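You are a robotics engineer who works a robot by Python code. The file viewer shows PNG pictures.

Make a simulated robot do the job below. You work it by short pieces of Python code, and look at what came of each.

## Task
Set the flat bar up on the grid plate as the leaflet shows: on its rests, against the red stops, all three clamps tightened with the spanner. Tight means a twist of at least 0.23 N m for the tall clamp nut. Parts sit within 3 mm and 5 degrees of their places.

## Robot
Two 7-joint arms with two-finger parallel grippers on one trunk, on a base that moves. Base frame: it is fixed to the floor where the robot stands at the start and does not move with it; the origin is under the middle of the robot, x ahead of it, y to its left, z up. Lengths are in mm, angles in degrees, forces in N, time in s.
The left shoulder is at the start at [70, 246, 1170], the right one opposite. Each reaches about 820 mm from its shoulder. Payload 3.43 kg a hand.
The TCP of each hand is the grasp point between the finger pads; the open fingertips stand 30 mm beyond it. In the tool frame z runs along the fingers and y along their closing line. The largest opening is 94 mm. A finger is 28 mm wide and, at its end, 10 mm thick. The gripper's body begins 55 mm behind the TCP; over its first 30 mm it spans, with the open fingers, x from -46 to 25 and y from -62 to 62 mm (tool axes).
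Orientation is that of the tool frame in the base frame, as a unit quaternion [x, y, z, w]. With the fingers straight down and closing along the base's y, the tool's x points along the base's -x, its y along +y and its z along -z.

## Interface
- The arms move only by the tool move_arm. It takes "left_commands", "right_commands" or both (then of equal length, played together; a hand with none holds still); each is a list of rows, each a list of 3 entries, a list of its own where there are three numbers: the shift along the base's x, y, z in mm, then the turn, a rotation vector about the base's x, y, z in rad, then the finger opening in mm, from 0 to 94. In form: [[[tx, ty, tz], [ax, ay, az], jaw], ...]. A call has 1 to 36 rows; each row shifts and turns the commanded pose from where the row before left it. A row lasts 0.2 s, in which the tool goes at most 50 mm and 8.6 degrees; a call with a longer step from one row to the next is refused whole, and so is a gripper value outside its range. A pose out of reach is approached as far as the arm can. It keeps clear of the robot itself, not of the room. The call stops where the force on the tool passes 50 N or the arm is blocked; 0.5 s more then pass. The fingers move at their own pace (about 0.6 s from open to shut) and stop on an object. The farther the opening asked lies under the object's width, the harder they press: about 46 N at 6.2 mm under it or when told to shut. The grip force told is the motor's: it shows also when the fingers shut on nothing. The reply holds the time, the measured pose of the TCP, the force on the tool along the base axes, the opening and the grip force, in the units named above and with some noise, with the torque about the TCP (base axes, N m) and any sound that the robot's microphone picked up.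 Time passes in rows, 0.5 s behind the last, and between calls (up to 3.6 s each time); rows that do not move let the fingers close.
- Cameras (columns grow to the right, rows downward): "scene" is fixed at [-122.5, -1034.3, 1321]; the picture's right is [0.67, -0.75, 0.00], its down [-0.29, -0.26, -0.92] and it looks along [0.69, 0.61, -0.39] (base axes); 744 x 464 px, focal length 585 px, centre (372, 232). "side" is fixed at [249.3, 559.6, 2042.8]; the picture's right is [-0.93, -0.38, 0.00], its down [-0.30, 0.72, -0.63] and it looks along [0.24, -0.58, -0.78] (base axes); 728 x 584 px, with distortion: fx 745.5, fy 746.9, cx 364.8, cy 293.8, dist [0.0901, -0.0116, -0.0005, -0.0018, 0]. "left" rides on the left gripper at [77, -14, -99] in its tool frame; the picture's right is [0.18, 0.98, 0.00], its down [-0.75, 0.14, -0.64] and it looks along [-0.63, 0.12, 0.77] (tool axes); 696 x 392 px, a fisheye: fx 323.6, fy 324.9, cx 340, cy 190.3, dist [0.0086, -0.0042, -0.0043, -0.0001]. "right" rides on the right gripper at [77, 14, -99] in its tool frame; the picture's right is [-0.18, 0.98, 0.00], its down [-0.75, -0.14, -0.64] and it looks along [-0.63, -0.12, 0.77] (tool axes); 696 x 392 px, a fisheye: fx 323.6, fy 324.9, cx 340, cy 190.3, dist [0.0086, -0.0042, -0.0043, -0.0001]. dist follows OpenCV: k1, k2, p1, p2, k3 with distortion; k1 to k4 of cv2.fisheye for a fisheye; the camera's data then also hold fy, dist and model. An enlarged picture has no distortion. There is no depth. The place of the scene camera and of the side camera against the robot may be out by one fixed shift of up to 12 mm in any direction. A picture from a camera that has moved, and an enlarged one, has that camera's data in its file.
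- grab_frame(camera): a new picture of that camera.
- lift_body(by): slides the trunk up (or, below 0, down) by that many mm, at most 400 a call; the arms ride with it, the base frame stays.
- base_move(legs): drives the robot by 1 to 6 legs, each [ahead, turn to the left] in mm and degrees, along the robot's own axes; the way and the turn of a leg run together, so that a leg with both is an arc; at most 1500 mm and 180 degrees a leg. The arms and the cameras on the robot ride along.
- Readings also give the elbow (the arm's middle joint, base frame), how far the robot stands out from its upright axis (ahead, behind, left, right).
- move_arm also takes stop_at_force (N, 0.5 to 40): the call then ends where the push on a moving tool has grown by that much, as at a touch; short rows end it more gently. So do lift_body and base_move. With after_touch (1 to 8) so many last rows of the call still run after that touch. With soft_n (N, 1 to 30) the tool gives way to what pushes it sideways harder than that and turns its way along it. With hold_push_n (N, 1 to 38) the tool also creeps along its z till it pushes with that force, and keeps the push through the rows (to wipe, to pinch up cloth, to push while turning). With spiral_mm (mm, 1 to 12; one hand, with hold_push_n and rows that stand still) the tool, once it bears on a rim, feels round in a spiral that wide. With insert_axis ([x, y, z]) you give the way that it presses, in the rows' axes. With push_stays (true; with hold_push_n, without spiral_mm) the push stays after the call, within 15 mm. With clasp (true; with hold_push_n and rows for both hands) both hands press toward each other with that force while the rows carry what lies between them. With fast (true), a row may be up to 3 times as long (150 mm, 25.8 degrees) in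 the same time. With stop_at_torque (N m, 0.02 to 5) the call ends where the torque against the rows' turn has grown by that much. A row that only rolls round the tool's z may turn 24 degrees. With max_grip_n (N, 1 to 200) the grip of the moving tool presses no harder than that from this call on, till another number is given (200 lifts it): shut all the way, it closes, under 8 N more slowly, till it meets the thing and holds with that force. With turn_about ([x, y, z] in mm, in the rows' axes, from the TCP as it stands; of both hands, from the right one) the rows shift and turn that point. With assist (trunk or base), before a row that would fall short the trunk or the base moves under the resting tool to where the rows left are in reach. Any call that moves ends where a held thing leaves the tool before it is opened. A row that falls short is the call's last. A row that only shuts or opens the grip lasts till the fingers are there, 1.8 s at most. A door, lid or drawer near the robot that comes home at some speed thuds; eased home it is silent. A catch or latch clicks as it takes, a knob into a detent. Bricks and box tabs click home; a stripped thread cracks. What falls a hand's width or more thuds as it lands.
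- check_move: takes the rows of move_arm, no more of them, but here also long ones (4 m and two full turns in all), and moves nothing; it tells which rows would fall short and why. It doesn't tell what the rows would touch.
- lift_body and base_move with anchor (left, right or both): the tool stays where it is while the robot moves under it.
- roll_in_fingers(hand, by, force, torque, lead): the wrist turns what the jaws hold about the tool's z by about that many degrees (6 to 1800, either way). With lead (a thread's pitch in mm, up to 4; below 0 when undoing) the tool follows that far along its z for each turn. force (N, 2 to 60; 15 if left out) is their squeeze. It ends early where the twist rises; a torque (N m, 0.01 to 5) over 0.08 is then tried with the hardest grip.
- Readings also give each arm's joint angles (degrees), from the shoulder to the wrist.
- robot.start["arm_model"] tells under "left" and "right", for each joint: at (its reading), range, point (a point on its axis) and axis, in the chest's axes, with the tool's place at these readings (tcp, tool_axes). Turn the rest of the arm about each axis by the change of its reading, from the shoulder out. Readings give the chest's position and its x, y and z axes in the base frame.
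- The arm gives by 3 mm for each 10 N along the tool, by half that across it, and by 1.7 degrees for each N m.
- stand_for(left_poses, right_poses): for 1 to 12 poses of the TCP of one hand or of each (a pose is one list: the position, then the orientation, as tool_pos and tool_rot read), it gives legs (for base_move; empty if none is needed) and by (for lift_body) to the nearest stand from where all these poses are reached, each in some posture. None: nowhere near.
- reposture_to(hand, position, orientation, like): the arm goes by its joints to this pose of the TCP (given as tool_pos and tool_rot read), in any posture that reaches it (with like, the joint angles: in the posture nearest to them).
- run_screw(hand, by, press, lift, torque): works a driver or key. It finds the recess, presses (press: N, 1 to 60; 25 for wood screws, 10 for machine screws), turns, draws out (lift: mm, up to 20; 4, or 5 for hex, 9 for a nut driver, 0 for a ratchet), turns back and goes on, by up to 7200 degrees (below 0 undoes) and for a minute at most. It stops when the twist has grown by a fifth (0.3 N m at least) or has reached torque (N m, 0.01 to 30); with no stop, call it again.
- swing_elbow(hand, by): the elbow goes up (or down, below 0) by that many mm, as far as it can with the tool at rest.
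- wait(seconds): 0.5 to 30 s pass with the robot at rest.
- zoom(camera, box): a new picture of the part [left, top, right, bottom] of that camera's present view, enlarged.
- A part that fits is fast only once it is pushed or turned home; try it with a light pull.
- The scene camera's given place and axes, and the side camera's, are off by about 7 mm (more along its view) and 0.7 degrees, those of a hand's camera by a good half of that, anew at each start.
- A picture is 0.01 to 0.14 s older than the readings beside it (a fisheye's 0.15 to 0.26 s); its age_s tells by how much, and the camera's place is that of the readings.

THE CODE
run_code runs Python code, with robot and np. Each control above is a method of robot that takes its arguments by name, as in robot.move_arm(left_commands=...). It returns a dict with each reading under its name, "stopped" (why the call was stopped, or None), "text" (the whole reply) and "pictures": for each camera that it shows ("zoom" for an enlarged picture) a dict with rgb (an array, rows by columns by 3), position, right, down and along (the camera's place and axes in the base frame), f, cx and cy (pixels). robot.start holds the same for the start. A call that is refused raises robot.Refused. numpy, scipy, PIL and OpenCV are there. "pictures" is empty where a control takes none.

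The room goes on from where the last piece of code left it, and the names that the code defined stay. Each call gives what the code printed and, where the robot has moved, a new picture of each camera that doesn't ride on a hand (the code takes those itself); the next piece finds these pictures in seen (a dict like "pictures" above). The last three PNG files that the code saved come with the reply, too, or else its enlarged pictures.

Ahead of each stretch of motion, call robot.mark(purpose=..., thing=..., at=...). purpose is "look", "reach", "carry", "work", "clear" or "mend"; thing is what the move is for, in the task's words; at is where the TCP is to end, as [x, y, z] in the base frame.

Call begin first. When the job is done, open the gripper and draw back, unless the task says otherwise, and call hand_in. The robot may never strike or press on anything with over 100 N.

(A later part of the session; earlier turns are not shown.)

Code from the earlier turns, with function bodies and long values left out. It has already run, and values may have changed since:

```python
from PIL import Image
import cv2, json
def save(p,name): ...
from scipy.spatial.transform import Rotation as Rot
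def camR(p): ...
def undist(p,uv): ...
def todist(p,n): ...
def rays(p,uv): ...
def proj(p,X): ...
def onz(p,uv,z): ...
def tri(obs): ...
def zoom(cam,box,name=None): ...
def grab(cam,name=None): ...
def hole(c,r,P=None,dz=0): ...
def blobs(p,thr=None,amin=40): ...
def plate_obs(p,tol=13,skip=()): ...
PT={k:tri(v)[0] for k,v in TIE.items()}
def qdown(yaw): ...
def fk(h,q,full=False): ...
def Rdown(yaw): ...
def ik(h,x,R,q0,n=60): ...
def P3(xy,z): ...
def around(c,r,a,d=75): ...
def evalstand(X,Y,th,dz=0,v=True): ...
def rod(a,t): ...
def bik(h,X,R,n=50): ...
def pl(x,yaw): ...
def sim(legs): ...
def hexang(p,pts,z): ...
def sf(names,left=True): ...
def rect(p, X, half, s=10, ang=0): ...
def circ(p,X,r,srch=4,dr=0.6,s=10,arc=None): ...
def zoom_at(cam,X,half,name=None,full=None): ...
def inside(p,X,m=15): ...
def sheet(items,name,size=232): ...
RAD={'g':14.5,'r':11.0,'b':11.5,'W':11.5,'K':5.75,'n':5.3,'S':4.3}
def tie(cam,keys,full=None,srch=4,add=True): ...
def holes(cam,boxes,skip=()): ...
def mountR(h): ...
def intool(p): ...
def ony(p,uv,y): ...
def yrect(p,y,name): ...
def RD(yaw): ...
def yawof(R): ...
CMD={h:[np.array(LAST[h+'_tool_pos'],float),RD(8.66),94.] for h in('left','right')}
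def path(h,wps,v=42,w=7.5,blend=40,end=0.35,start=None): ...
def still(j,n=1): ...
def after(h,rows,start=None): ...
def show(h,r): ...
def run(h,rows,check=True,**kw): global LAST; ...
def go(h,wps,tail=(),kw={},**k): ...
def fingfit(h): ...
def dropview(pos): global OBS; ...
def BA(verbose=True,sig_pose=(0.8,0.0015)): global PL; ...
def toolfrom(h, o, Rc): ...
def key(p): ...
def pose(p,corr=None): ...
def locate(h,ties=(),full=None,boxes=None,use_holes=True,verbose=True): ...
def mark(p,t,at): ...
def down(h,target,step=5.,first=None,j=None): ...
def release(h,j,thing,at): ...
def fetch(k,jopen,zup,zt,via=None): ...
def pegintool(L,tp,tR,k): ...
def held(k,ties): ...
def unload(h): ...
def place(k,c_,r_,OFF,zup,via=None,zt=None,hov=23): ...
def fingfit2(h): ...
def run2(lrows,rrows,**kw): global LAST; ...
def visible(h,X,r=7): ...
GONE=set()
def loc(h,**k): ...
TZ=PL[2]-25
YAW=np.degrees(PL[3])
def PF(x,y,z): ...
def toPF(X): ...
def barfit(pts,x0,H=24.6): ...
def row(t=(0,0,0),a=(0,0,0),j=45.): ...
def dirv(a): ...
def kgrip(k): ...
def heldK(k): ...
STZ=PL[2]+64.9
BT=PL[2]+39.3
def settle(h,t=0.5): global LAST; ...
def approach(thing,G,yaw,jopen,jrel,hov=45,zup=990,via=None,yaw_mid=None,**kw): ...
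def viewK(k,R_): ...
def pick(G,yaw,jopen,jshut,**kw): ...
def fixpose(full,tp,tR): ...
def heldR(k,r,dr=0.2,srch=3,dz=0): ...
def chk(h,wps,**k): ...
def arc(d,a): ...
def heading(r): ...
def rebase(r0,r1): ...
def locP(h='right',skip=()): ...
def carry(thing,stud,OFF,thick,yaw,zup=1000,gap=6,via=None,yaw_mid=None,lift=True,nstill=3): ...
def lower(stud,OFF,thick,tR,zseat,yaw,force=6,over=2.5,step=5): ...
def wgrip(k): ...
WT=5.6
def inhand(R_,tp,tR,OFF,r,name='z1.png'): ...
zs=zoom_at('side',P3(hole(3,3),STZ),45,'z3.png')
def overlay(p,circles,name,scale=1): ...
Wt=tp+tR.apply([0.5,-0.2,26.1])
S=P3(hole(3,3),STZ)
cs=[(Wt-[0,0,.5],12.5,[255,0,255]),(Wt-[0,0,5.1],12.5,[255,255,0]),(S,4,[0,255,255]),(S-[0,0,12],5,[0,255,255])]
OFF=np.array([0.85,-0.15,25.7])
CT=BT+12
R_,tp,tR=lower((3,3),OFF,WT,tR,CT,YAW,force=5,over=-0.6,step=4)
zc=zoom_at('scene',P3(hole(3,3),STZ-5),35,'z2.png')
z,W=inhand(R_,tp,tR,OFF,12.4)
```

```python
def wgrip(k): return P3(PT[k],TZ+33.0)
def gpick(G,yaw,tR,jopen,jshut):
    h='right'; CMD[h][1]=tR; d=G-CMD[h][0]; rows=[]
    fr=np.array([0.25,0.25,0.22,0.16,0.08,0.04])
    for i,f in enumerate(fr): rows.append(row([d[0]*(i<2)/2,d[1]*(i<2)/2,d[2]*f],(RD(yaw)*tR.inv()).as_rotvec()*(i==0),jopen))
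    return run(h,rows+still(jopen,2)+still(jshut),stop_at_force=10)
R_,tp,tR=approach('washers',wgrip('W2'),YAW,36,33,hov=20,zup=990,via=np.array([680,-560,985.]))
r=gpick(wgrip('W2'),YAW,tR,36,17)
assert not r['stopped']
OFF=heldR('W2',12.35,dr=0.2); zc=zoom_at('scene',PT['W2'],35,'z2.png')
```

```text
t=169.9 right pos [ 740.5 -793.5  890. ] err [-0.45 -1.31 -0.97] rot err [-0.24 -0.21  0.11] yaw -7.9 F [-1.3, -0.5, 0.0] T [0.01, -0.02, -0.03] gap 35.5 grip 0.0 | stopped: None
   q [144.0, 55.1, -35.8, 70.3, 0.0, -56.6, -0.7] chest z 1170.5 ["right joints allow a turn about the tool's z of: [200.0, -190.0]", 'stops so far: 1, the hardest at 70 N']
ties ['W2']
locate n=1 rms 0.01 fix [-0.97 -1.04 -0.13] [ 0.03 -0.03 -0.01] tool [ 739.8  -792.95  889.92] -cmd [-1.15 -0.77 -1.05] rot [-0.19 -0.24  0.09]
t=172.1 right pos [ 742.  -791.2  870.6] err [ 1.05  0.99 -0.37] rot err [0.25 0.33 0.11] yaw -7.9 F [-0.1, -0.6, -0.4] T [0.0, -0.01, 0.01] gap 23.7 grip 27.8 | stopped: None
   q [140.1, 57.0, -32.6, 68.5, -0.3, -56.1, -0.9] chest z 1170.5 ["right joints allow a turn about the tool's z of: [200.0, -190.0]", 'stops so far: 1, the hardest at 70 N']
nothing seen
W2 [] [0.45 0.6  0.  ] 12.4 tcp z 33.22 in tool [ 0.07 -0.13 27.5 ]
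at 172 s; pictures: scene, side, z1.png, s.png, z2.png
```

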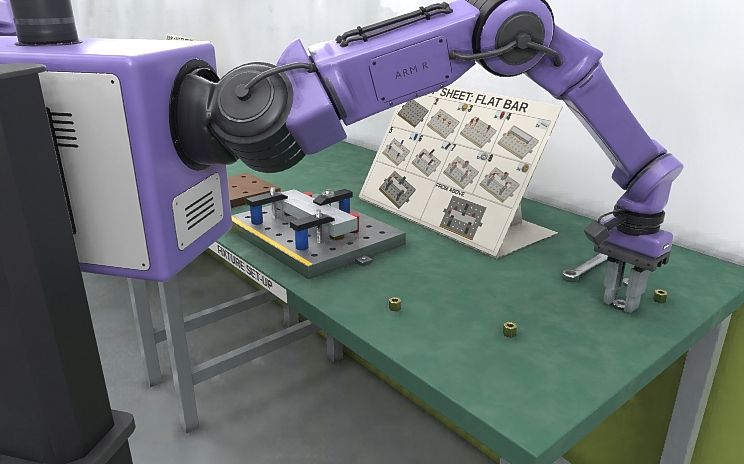

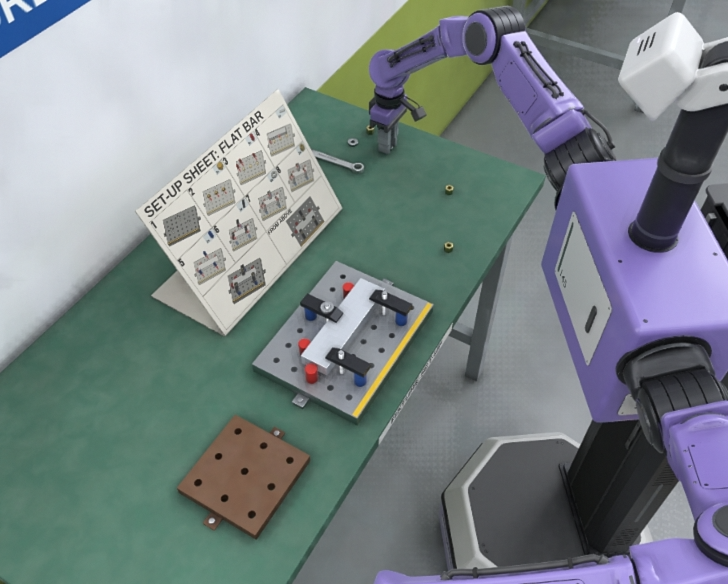

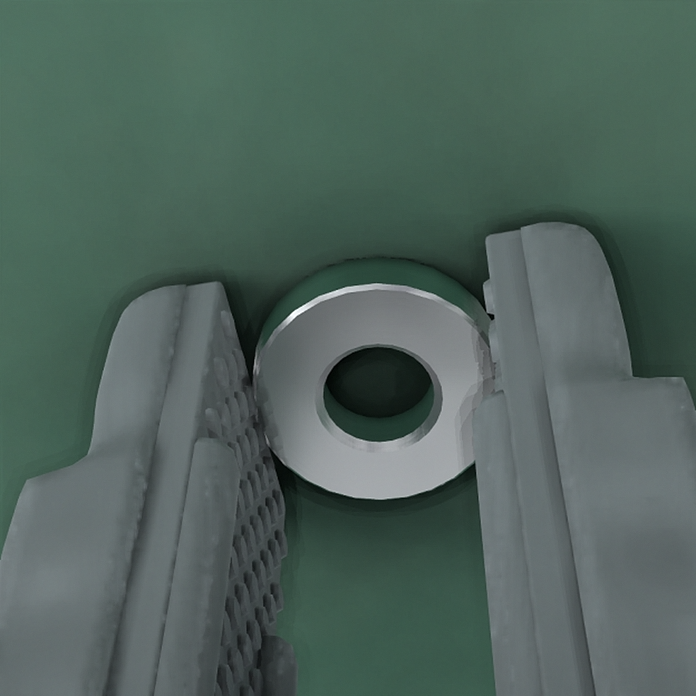

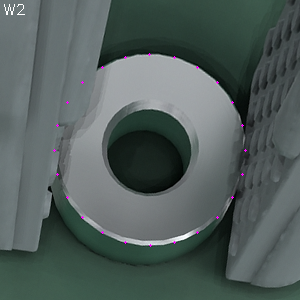

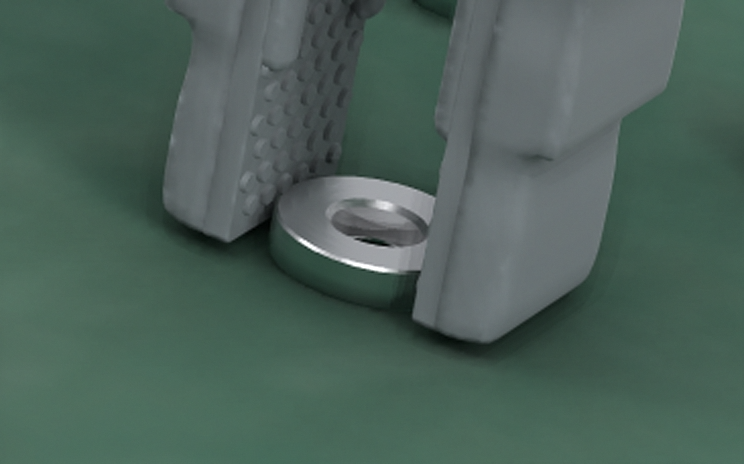

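```python
GONE.add('W2'); OFF=np.array([0.3,-0.13,27.1]); CMD['right'][1]=Rot.from_rotvec(np.radians([0.22,0.28,0.08]))*CMD['right'][1]
R_,tp,tR,B=carry('washers',(1,1),OFF,WT,YAW,zup=992,gap=5,nstill=4)
def checkW(stud,OFF):
    z,W=inhand(R_,tp,tR,OFF,12.35,None); S=P3(hole(*stud),STZ); Wt=tp+tR.apply(OFF)
    zc=zoom_at('scene',S+[0,0,5],35); zs=zoom_at('side',S,45)
    cs=[(Wt-[0,0,.5],12.5,[255,0,255]),(Wt-[0,0,5.1],12.5,[255,255,0]),(S,4,[0,255,255]),(S-[0,0,12],5,[0,255,255])]
    overlay(zc,cs,'s1.png');overlay(zs,cs,'s2.png');overlay(z,cs,'s3.png')
checkW((1,1),OFF)
```

```text
t=177.2 right pos [ 582.2 -137.8  965.6] err [2.37 0.44 0.03] rot err [-0.12 -0.11 -0.  ] yaw -8.0 F [0.3, 0.0, -0.5] T [0.02, 0.0, -0.02] gap 23.3 grip 45.4 | stopped: None
   q [139.7, -11.7, 20.9, 92.7, 7.0, -53.8, 78.6] chest z 1170.7 ["right joints allow a turn about the tool's z of: [20.0, -330.0]", 'stops so far: 1, the hardest at 70 N']
locate n=6 rms 0.02 fix [-0.8   0.45  0.91] [-0.05  0.04  0.07] tool [ 579.62 -137.41  965.41] -cmd [-0.21  0.83 -0.15] rot [-0.18 -0.26  0.13]
bottom of hole vs stud top [-0.06  0.73  4.85]
in hand [ 0.09 -0.2  27.1 ] r 12.5 by size [ 1.03 -0.03 25.6 ]
at 177 s; pictures: scene, side, s1.png, s2.png, s3.png
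```

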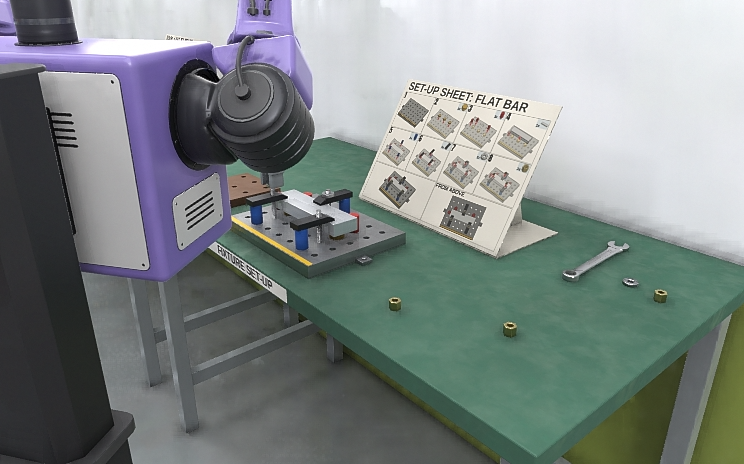

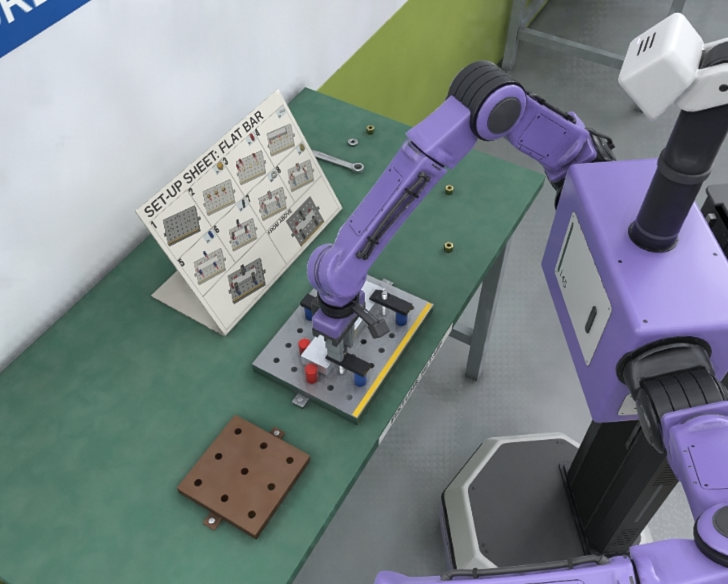

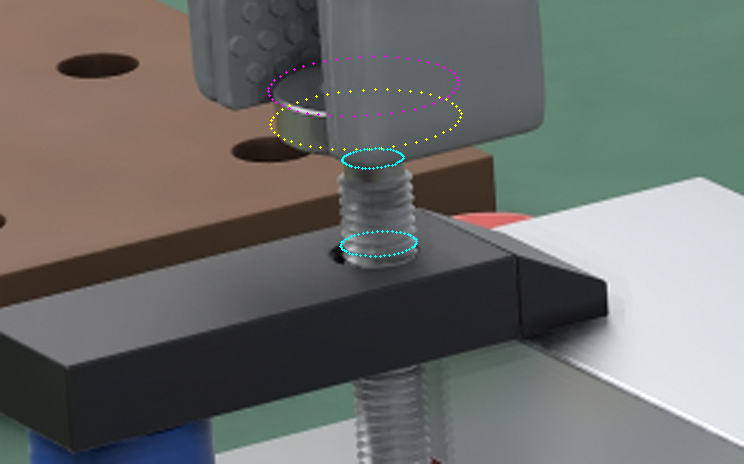

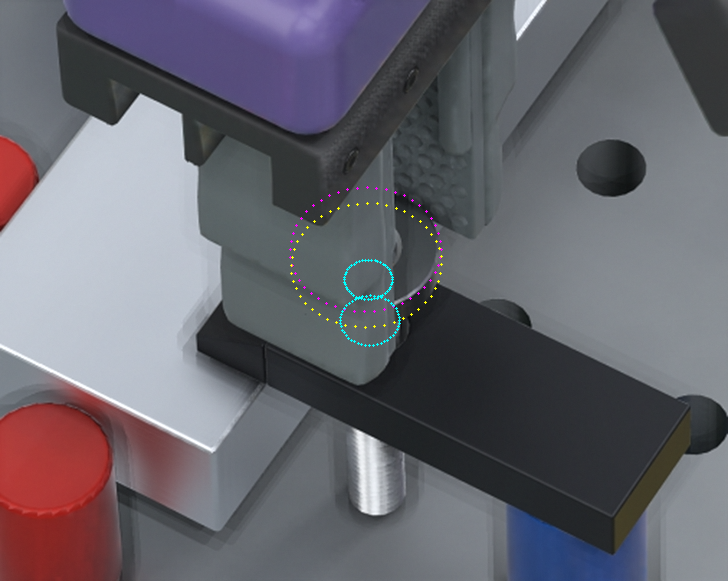

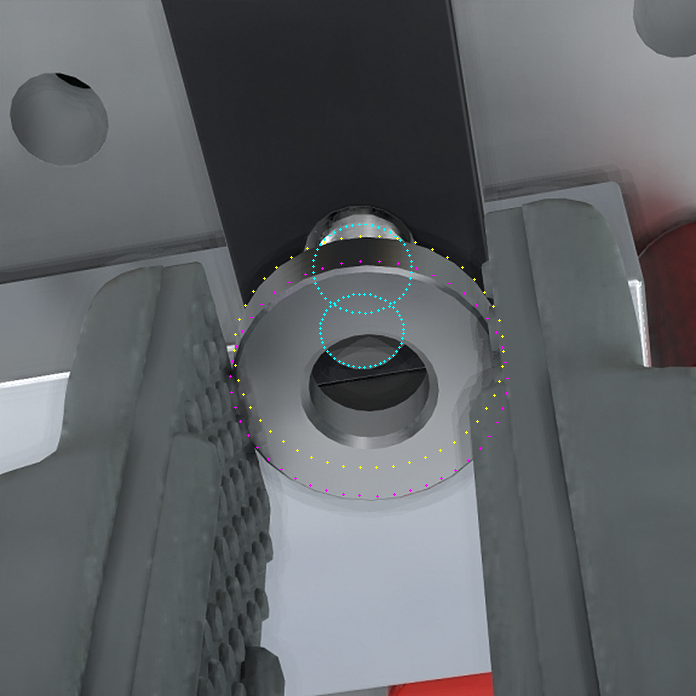

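```python
OFF=np.array([0.05,-0.2,27.0])
R_,tp,tR=lower((1,1),OFF,WT,CMD['right'][1],CT,YAW,force=5,over=-0.5,step=4)
zc=zoom_at('scene',P3(hole(1,1),STZ-5),35,'z2.png')
```

```text
t=178.6 right pos [ 578.9 -138.1  949.4] err [-0.7   0.04  2.03] rot err [-0.11  0.01 -0.  ] yaw -8.0 F [-0.1, 0.5, 2.3] T [0.06, -0.01, -0.01] gap 23.3 grip 45.0 | stopped: None
   q [137.6, -12.3, 20.2, 92.6, 6.3, -51.4, 77.7] chest z 1170.7 ["right joints allow a turn about the tool's z of: [20.0, -310.0]", 'stops so far: 1, the hardest at 70 N']
locate n=7 rms 0.03 fix [-0.43  1.21 -1.44] [-0.08 -0.01  0.11] tool [ 580.08 -138.37  950.49] -cmd [ 0.48 -0.23  3.12] rot [-0.18 -0.18  0.05]
bottom vs seat [ 0.58 -0.34  3.62]
at 179 s; pictures: scene, side, z2.png
```

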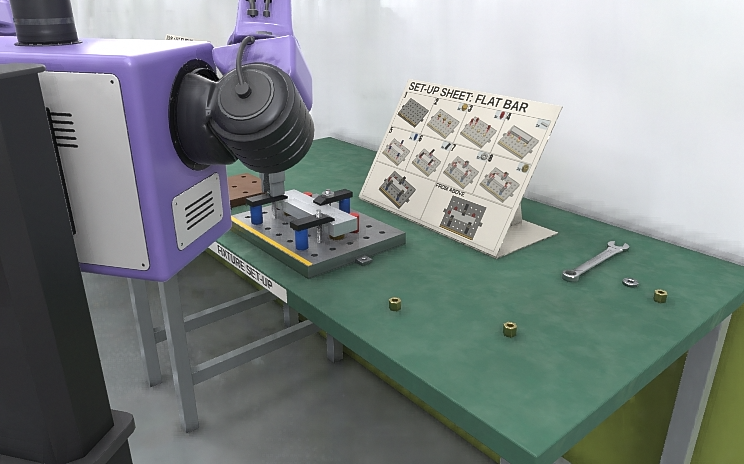

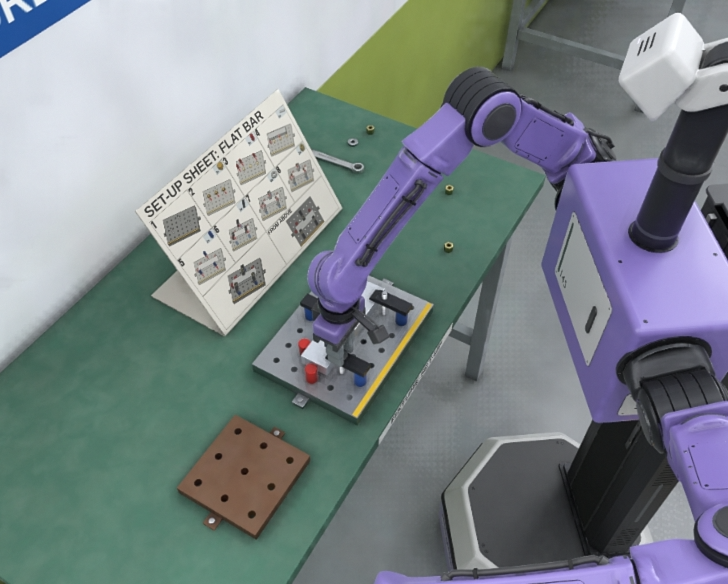

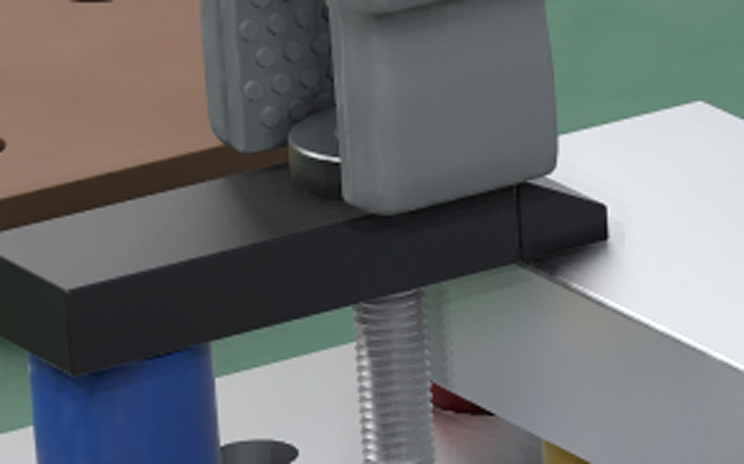

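```python
CMD['right'][0]=np.array([579.6,-138.1,947.6])
def gpick(G,yaw,jopen,jshut):
    h='right'; d=G-CMD[h][0]; rows=[]
    fr=np.array([0.25,0.25,0.22,0.16,0.08,0.04])
    for i,f in enumerate(fr): rows.append(row([d[0]*(i<2)/2,d[1]*(i<2)/2,d[2]*f],(RD(yaw)*CMD[h][1].inv()).as_rotvec()*(i==0),jopen))
    return run(h,rows+still(jopen,2)+still(jshut),stop_at_force=10)
R_,tp,tR=approach('washers',wgrip('W3'),YAW,36,33,hov=20,zup=992,via=np.array([690,-640,985.]))
zc=zoom_at('scene',P3(hole(1,1),STZ-5),35,'z2.png'); save(R_,'r.png')
```

```text
t=183.8 right pos [ 827.1 -779.1  890.1] err [ 0.02 -2.45 -0.87] rot err [-0.22  0.13 -0.12] yaw -8.1 F [0.0, 0.6, 0.0] T [0.0, -0.01, -0.02] gap 35.9 grip 0.0 | stopped: None
   q [108.0, 56.4, -4.9, 34.7, 10.4, -77.4, 6.7] chest z 1171.0 ["right joints allow a turn about the tool's z of: [170.0, -190.0]", 'stops so far: 1, the hardest at 70 N']
ties ['nutC', 'W3']
locate n=2 rms 0.01 fix [-0.77  0.83 -0.35] [-0.02 -0.02 -0.01] tool [ 825.87 -779.97  891.29] -cmd [-1.21 -3.32  0.32] rot [-0.28 -0.05 -0.09]
at 184 s; pictures: scene, side, z2.png, r.png
```

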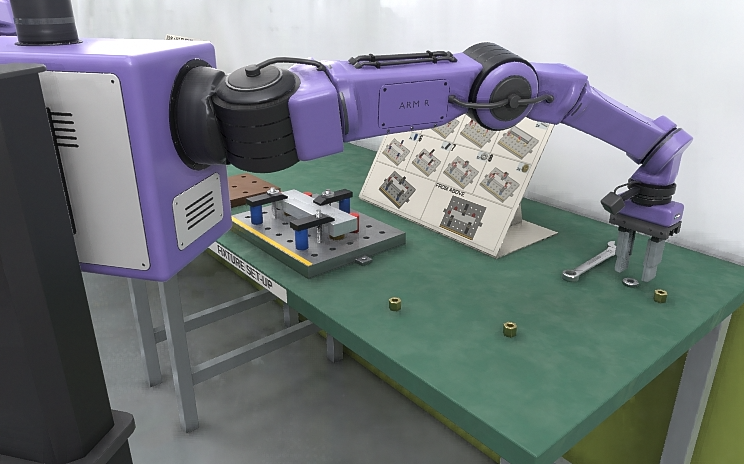

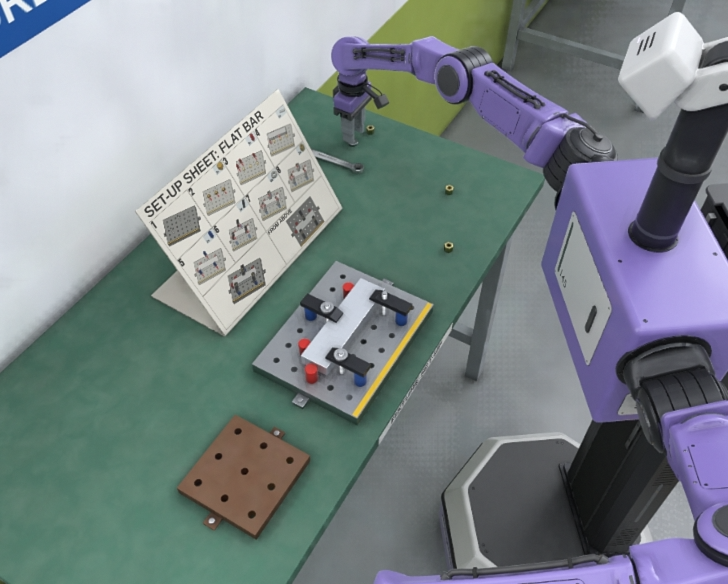

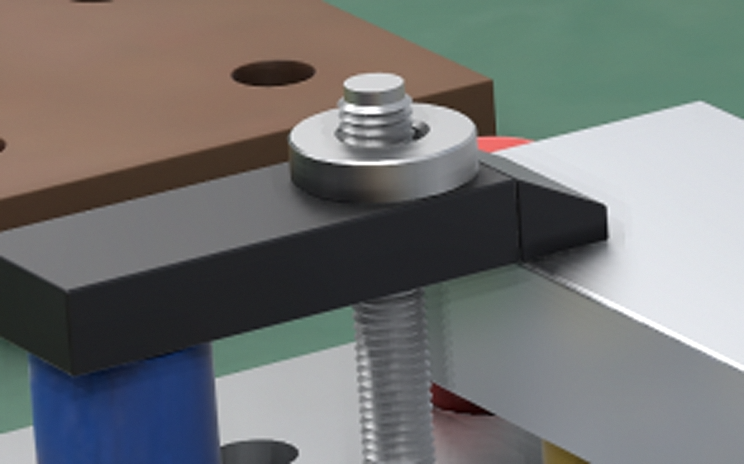

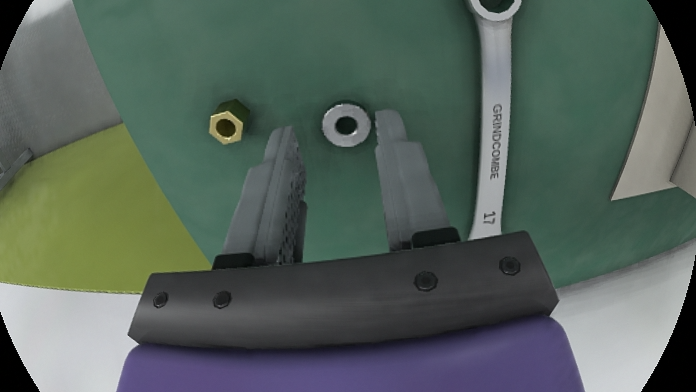

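```python
settle('right'); R_,tp,tR=loc('right'); CMD['right'][0]=tp.copy()
SPV=zoom('right',[440,0,560,240],'z3.png'); NCV=zoom_at('right',PT['nutC'],20,full=R_)
r=gpick(wgrip('W3'),YAW,36,17)
assert not r['stopped']
OFF=heldR('W3',12.35,dr=0.2)
```

```text
t=184.3 right pos [ 827.2 -778.8  889.7] err [ 1.33  1.17 -1.59] rot err [-0.11  0.01 -0.24] yaw -8.3 F [0.1, 0.6, 0.3] T [0.01, -0.02, -0.01] gap 35.9 grip 0.1 | stopped: None
   q [108.1, 56.4, -4.9, 34.9, 10.4, -77.3, 6.7] chest z 1171.0 ['stops so far: 1, the hardest at 70 N']
ties ['nutC', 'W3']
locate n=2 rms 0.02 fix [-0.74  0.21  1.07] [-0.01 -0.02  0.01] tool [ 826.47 -779.71  889.35] -cmd [ 0.6   0.27 -1.94] rot [-0.25 -0.1  -0.14]
t=186.5 right pos [ 829.  -775.7  872.4] err [1.92 0.95 1.43] rot err [-0.11  0.12 -0.24] yaw -8.3 F [0.1, -0.8, 0.1] T [0.03, 0.03, 0.01] gap 23.9 grip 29.7 | stopped: None
   q [102.3, 55.9, -2.0, 32.0, 12.4, -76.8, 6.1] chest z 1171.0 ["right joints allow a turn about the tool's z of: [170.0, -190.0]", 'stops so far: 1, the hardest at 70 N']
locate n=1 rms 0.0 fix [-0.05 -0.02 -0.03] [ 0. -0.  0.] tool [ 827.77 -775.64  871.95] -cmd [0.69 1.01 0.98] rot [-0.22 -0.03 -0.08]
W3 ['nutC'] [0.05 0.9  0.  ] 12.5 tcp z 33.98 in tool [ 0.65 -0.09 28.42]
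at 187 s; pictures: scene, side, z3.png, z1.png, s.png
```

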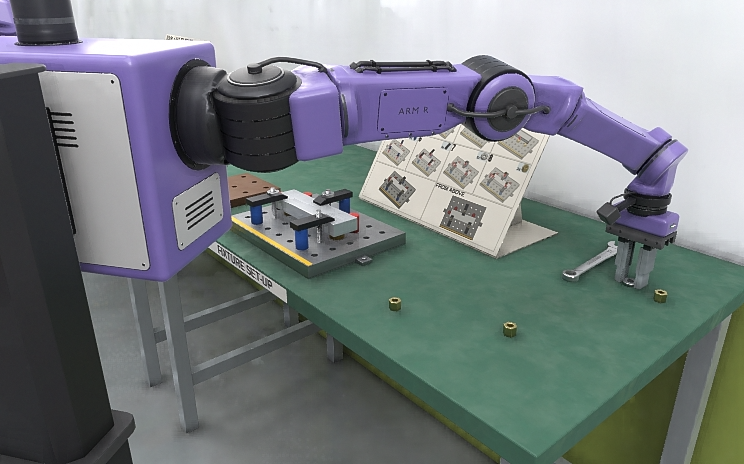

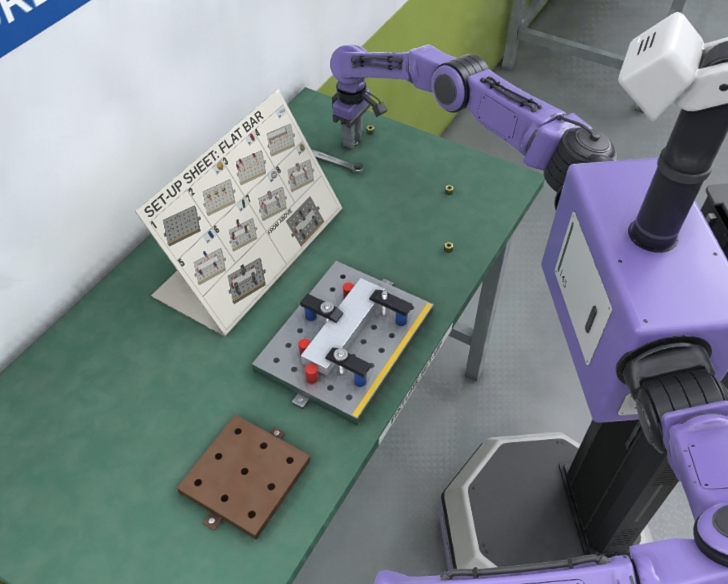

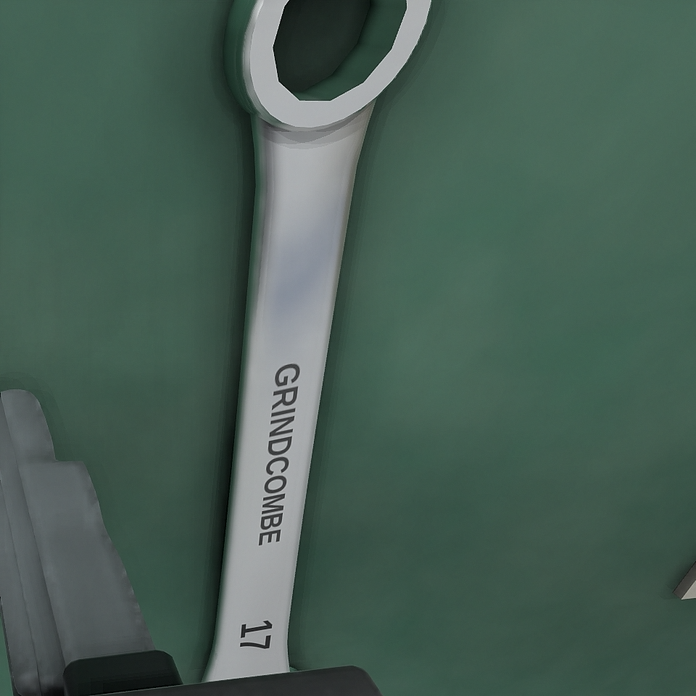

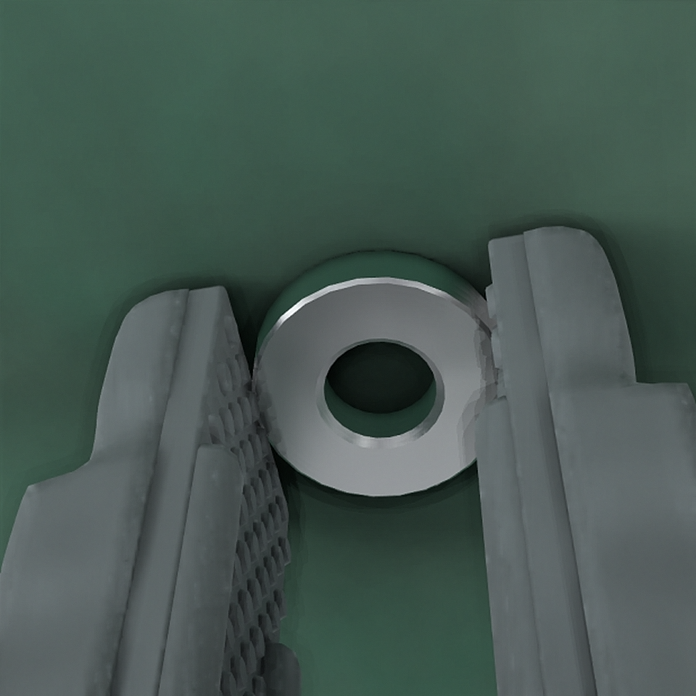

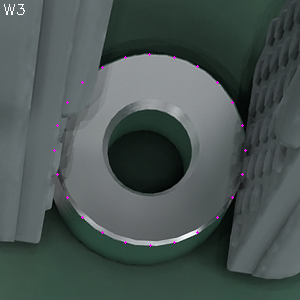

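```python
GONE.add('W3'); OFF=np.array([1.0,-0.1,27.8])
R_,tp,tR,B=carry('washers',(5,1),OFF,WT,YAW,zup=988,gap=5,nstill=4)
checkW((5,1),OFF)
```

```text
t=191.0 right pos [ 558.9 -297.7  968.3] err [ 0.71 -0.9   2.03] rot err [-0.11  0.12 -0.24] yaw -8.3 F [0.3, -0.7, -0.8] T [-0.01, -0.02, 0.0] gap 23.2 grip 45.3 | stopped: None
   q [157.0, -5.0, 8.3, 124.1, 11.8, -37.8, 53.7] chest z 1171.0 ["right joints allow a turn about the tool's z of: [60.0, -300.0]", 'stops so far: 1, the hardest at 70 N']
locate n=6 rms 0.03 fix [-0.43 -0.62  0.32] [-0.14  0.06  0.05] tool [ 558.75 -297.35  967.34] -cmd [ 0.56 -0.54  1.07] rot [-0.21 -0.06 -0.12]
bottom of hole vs stud top [ 0.6  -0.67  6.07]
in hand [ 0.95 -0.09 27.8 ] r 12.5 by size [ 1.88  0.08 26.29]
at 191 s; pictures: scene, side, s1.png, s2.png, s3.png
```

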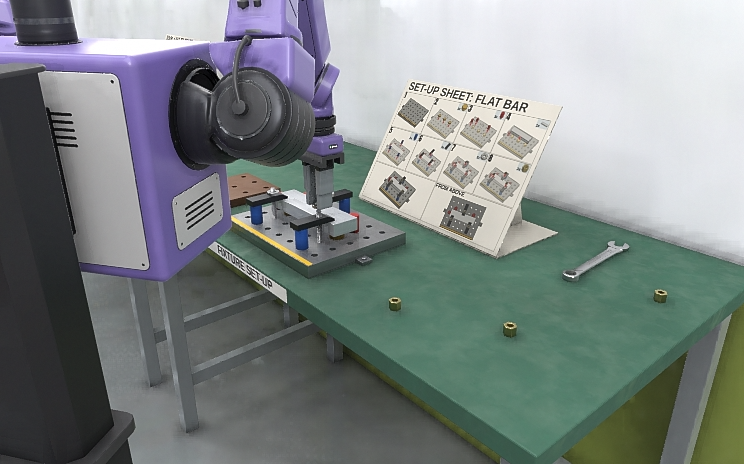

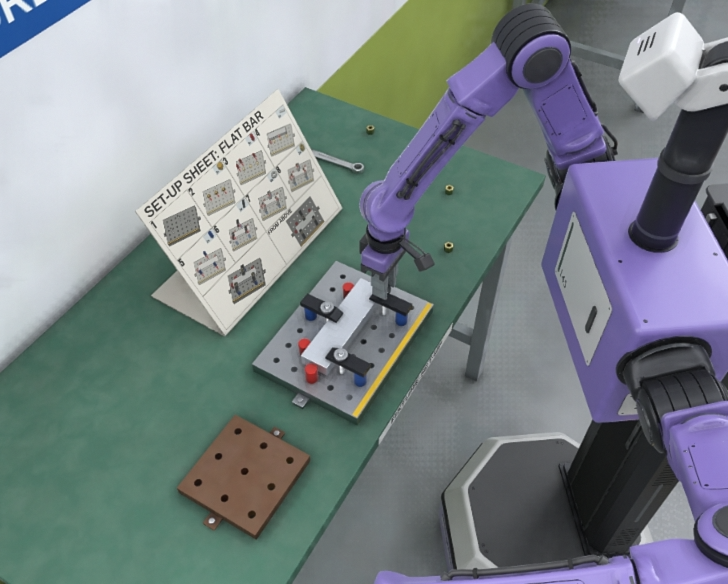

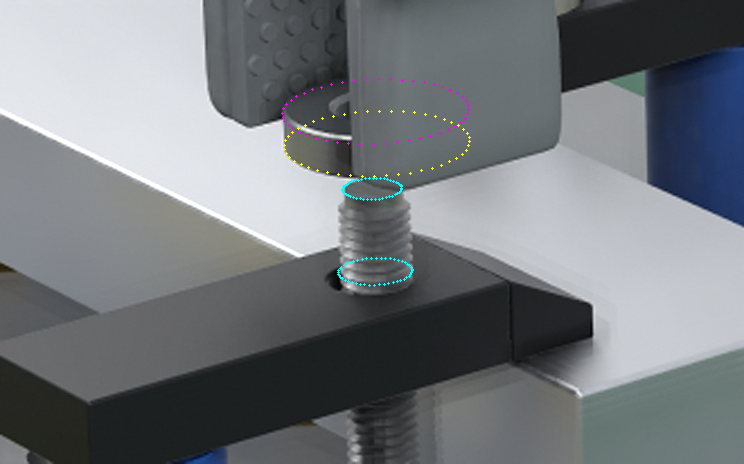

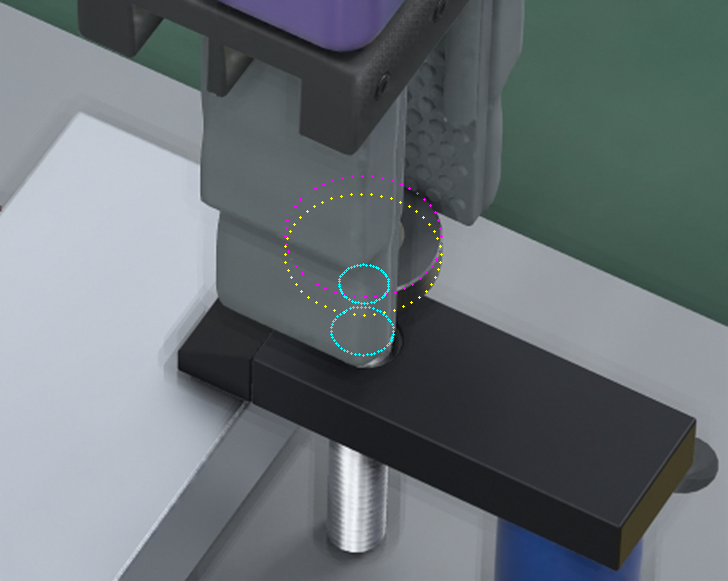

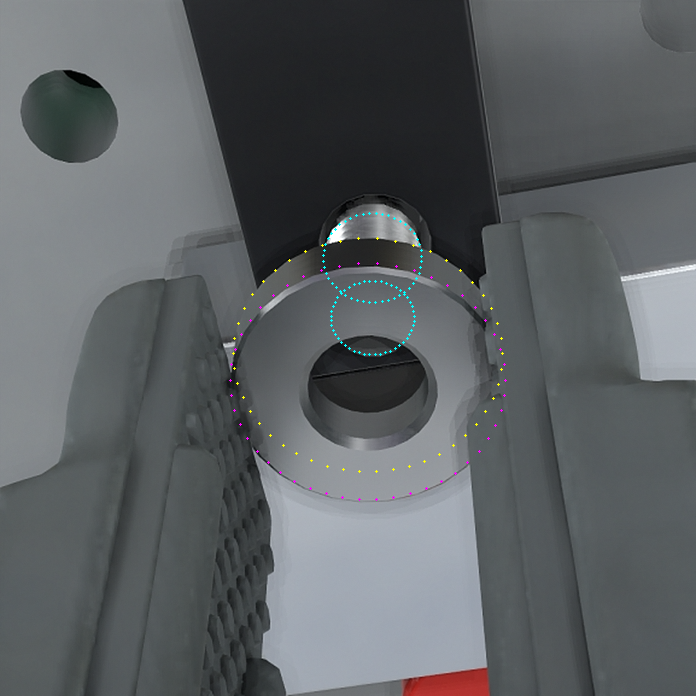

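```python
R_,tp,tR=lower((5,1),OFF,WT,CMD['right'][1],CT,YAW,force=5,over=0,step=4)
zc=zoom_at('scene',P3(hole(5,1),STZ-5),35,'z2.png')
def hexfit(p,X,name=None):
    # corner direction of a nut's top hexagon
    im=rect(p,X,14,15).astype(np.float32); g=cv2.GaussianBlur(im,(0,0),1.5); gx=cv2.Sobel(g,cv2.CV_32F,1,0);gy=cv2.Sobel(g,cv2.CV_32F,0,1); c=(im.shape[0]-1)/2
    best=[]
    for a in np.arange(-30,30,0.5):
        for ap in(8.1,8.3,8.5):
            n=np.radians(a+30+60*np.arange(6))[:,None]; t=np.linspace(-3.8,3.8,12)[None]
            x=ap*np.cos(n)-t*np.sin(n);y=ap*np.sin(n)+t*np.cos(n); xs=(c-y*15).astype(np.float32);ys=(c-x*15).astype(np.float32)
            A=cv2.remap(gx,xs,ys,1);B=cv2.remap(gy,xs,ys,1); s=np.sqrt(np.linalg.norm(A*(-np.sin(n))[...,None]+B*(-np.cos(n))[...,None],axis=2)).mean(); best.append((s,a,ap))
    s,a,ap=max(best); o=im.astype(np.uint8).copy()
    for k in range(6): t=np.radians(a+60*k); cv2.circle(o,(int(c-ap/0.866*np.sin(t)*15),int(c-ap/0.866*np.cos(t)*15)),3,(255,0,255),-1)
    if name: Image.fromarray(o).save(name)
    return a,ap
W,rr,s=circ(NCV,PT['nutC'],5.3,2); print(W-PT['nutC'],hexfit(NCV,W,'s.png'),PT['nutC'][2]-TZ)
```

```text
t=192.5 right pos [ 560.  -296.3  949. ] err [1.81 0.5  1.33] rot err [-0.22  0.13 -0.24] yaw -8.3 F [-0.6, -1.4, 1.3] T [-0.06, 0.03, 0.03] gap 23.2 grip 45.1 | stopped: None
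   q [153.7, -5.7, 8.3, 123.7, 11.1, -34.4, 52.8] chest z 1171.0 ["right joints allow a turn about the tool's z of: [60.0, -300.0]", 'stops so far: 1, the hardest at 70 N']
locate n=7 rms 0.03 fix [-0.14  0.98  0.51] [ 0.03 -0.1  -0.  ] tool [ 558.19 -296.26  950.52] -cmd [-0.01  0.54  2.86] rot [-0.32 -0.04 -0.1 ]
bottom vs seat [0.01 0.35 2.86]
[ 0.   -0.05  0.  ] (np.float64(24.0), 8.5) 14.706970413326758
at 192 s; pictures: scene, side, z2.png, s.png
```

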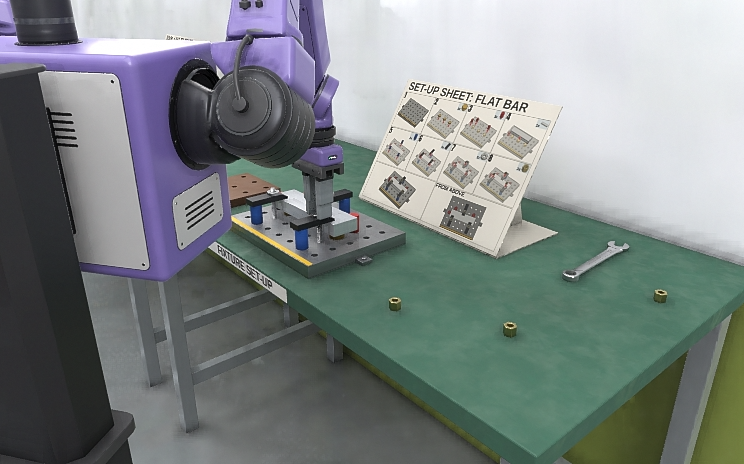

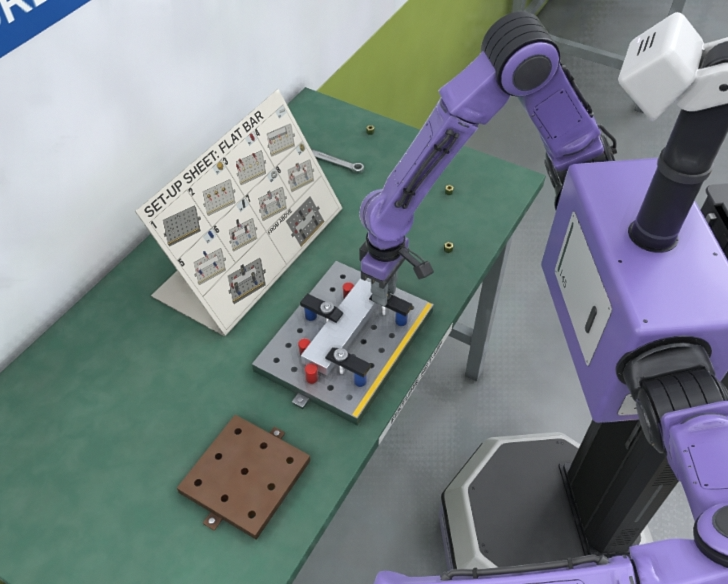

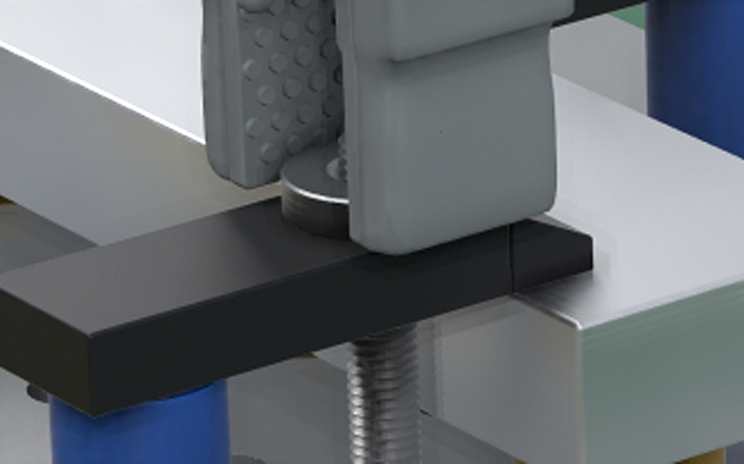

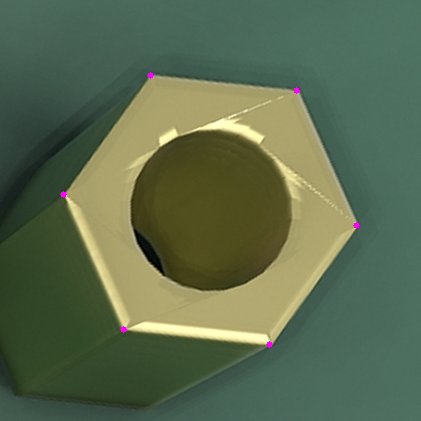

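```python
CMD['right'][0]=np.array([558.2,-296.6,948.0]); RAD['n']=5.3
def ngrip(k): return P3(PT[k],TZ+35.5)
R_,tp,tR=approach('nuts',ngrip('nutC'),24,32,33,hov=26,zup=988,via=np.array([690,-640,975.]),yaw_mid=10)
settle('right'); R_,tp,tR=loc('right'); CMD['right'][0]=tp.copy(); save(R_,'r.png')
z=zoom_at('right',PT['nutC'],20,full=R_); W,rr,s=circ(z,PT['nutC'],5.3,2); print(W-PT['nutC'],rr,hexfit(z,W,'s.png'),yawof(tR))
zc=zoom('scene',[240,175,370,255],'z2.png')
```

```text
t=197.1 right pos [ 804.2 -833.4  901.3] err [ 1.26 -1.46  1.83] rot err [-0.31 -0.18 -0.35] yaw 23.7 F [0.0, 0.6, 0.1] T [-0.01, 0.0, 0.01] gap 32.3 grip 0.1 | stopped: None
   q [108.9, 61.9, -5.2, 30.9, 10.5, -80.9, -29.4] chest z 1171.1 ["right joints allow a turn about the tool's z of: [210.0, -150.0]", 'stops so far: 1, the hardest at 70 N']
ties ['nutC']
locate n=1 rms 0.0 fix [-0.51 -0.1  -0.01] [ 0.   -0.02 -0.  ] tool [ 802.52 -833.58  901.21] -cmd [-0.42 -1.64  1.75] rot [-0.18 -0.09 -0.29]
t=197.6 right pos [ 804.4 -833.   901. ] err [ 1.88  0.58 -0.21] rot err [-0.31 -0.18 -0.35] yaw 23.7 F [-0.6, 0.4, 0.3] T [0.0, -0.03, 0.0] gap 32.3 grip 0.0 | stopped: None
   q [108.9, 61.9, -5.2, 31.0, 10.5, -80.7, -29.4] chest z 1171.1 ['stops so far: 1, the hardest at 70 N']
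ties ['nutC']
locate n=1 rms 0.01 fix [-1.14 -0.74 -0.1 ] [ 0.02 -0.03 -0.01] tool [ 802.29 -833.99  900.61] -cmd [-0.23 -0.41 -0.61] rot [-0.19 -0.12 -0.32]
[0.  0.1 0. ] 5.3999999999999995 (np.float64(24.0), 8.5) 23.67872158496413
at 198 s; pictures: scene, side, r.png, s.png, z2.png
```

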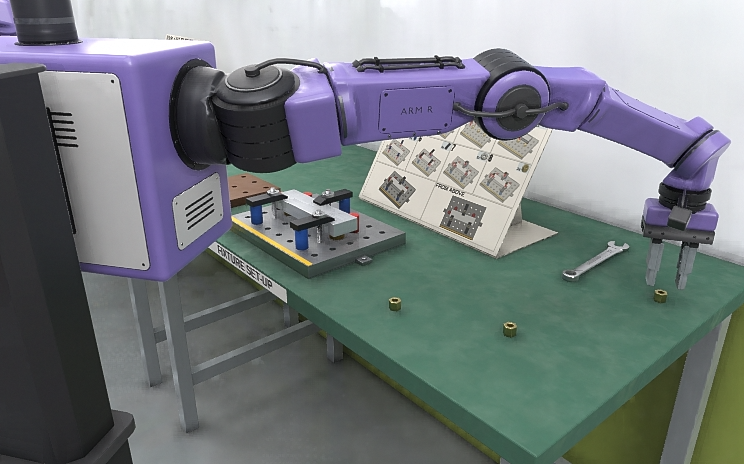

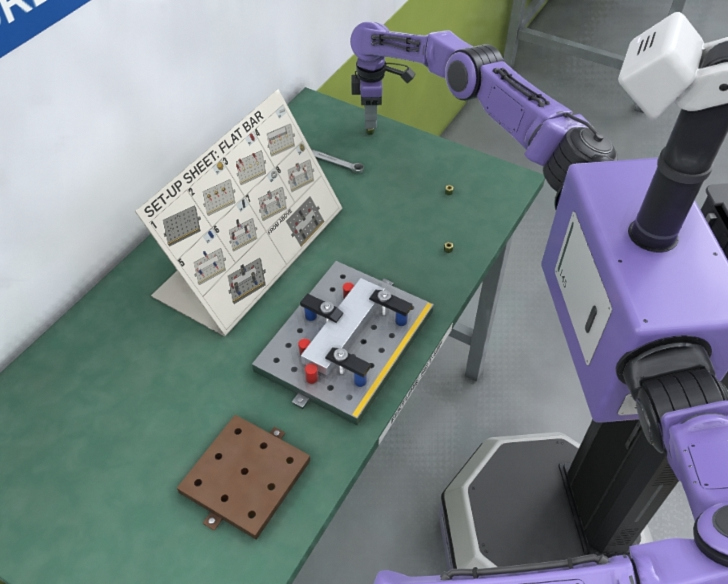

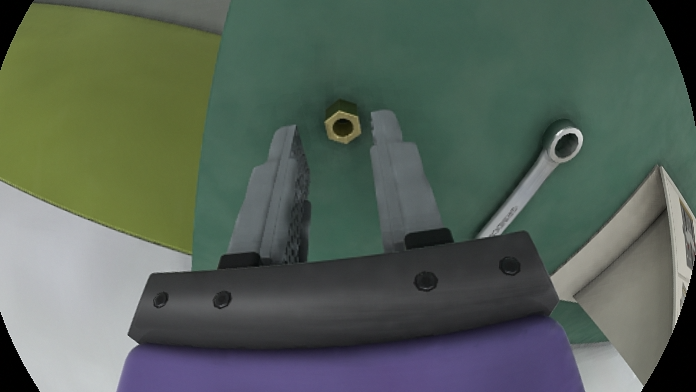

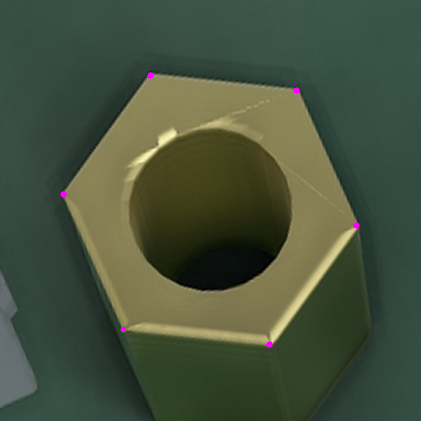

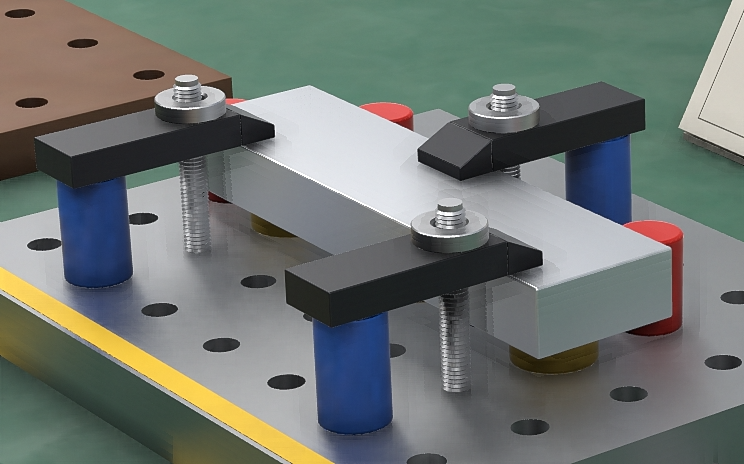

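```python
r=gpick(ngrip('nutC')+[-0.3,-0.5,-0.4],24.3,28,9)
assert not r['stopped']
OFF=heldR('nutC',5.35,dr=0.2)
```

```text
t=199.9 right pos [ 804.4 -831.   872.5] err [ 1.76  1.44 -0.57] rot err [-0.22 -0.05 -0.06] yaw 24.2 F [-0.2, -0.4, 0.5] T [0.01, 0.02, -0.04] gap 16.1 grip 34.6 | stopped: None
   q [98.2, 61.3, 0.4, 26.3, 14.4, -80.0, -31.3] chest z 1171.1 ["right joints allow a turn about the tool's z of: [210.0, -140.0]", 'stops so far: 1, the hardest at 70 N']
nothing seen
nutC [] [1.65 0.25 0.  ] 5.4 tcp z 35.14 in tool [-0.68 -0.51 20.44]
at 200 s; pictures: scene, side, z1.png, s.png
```

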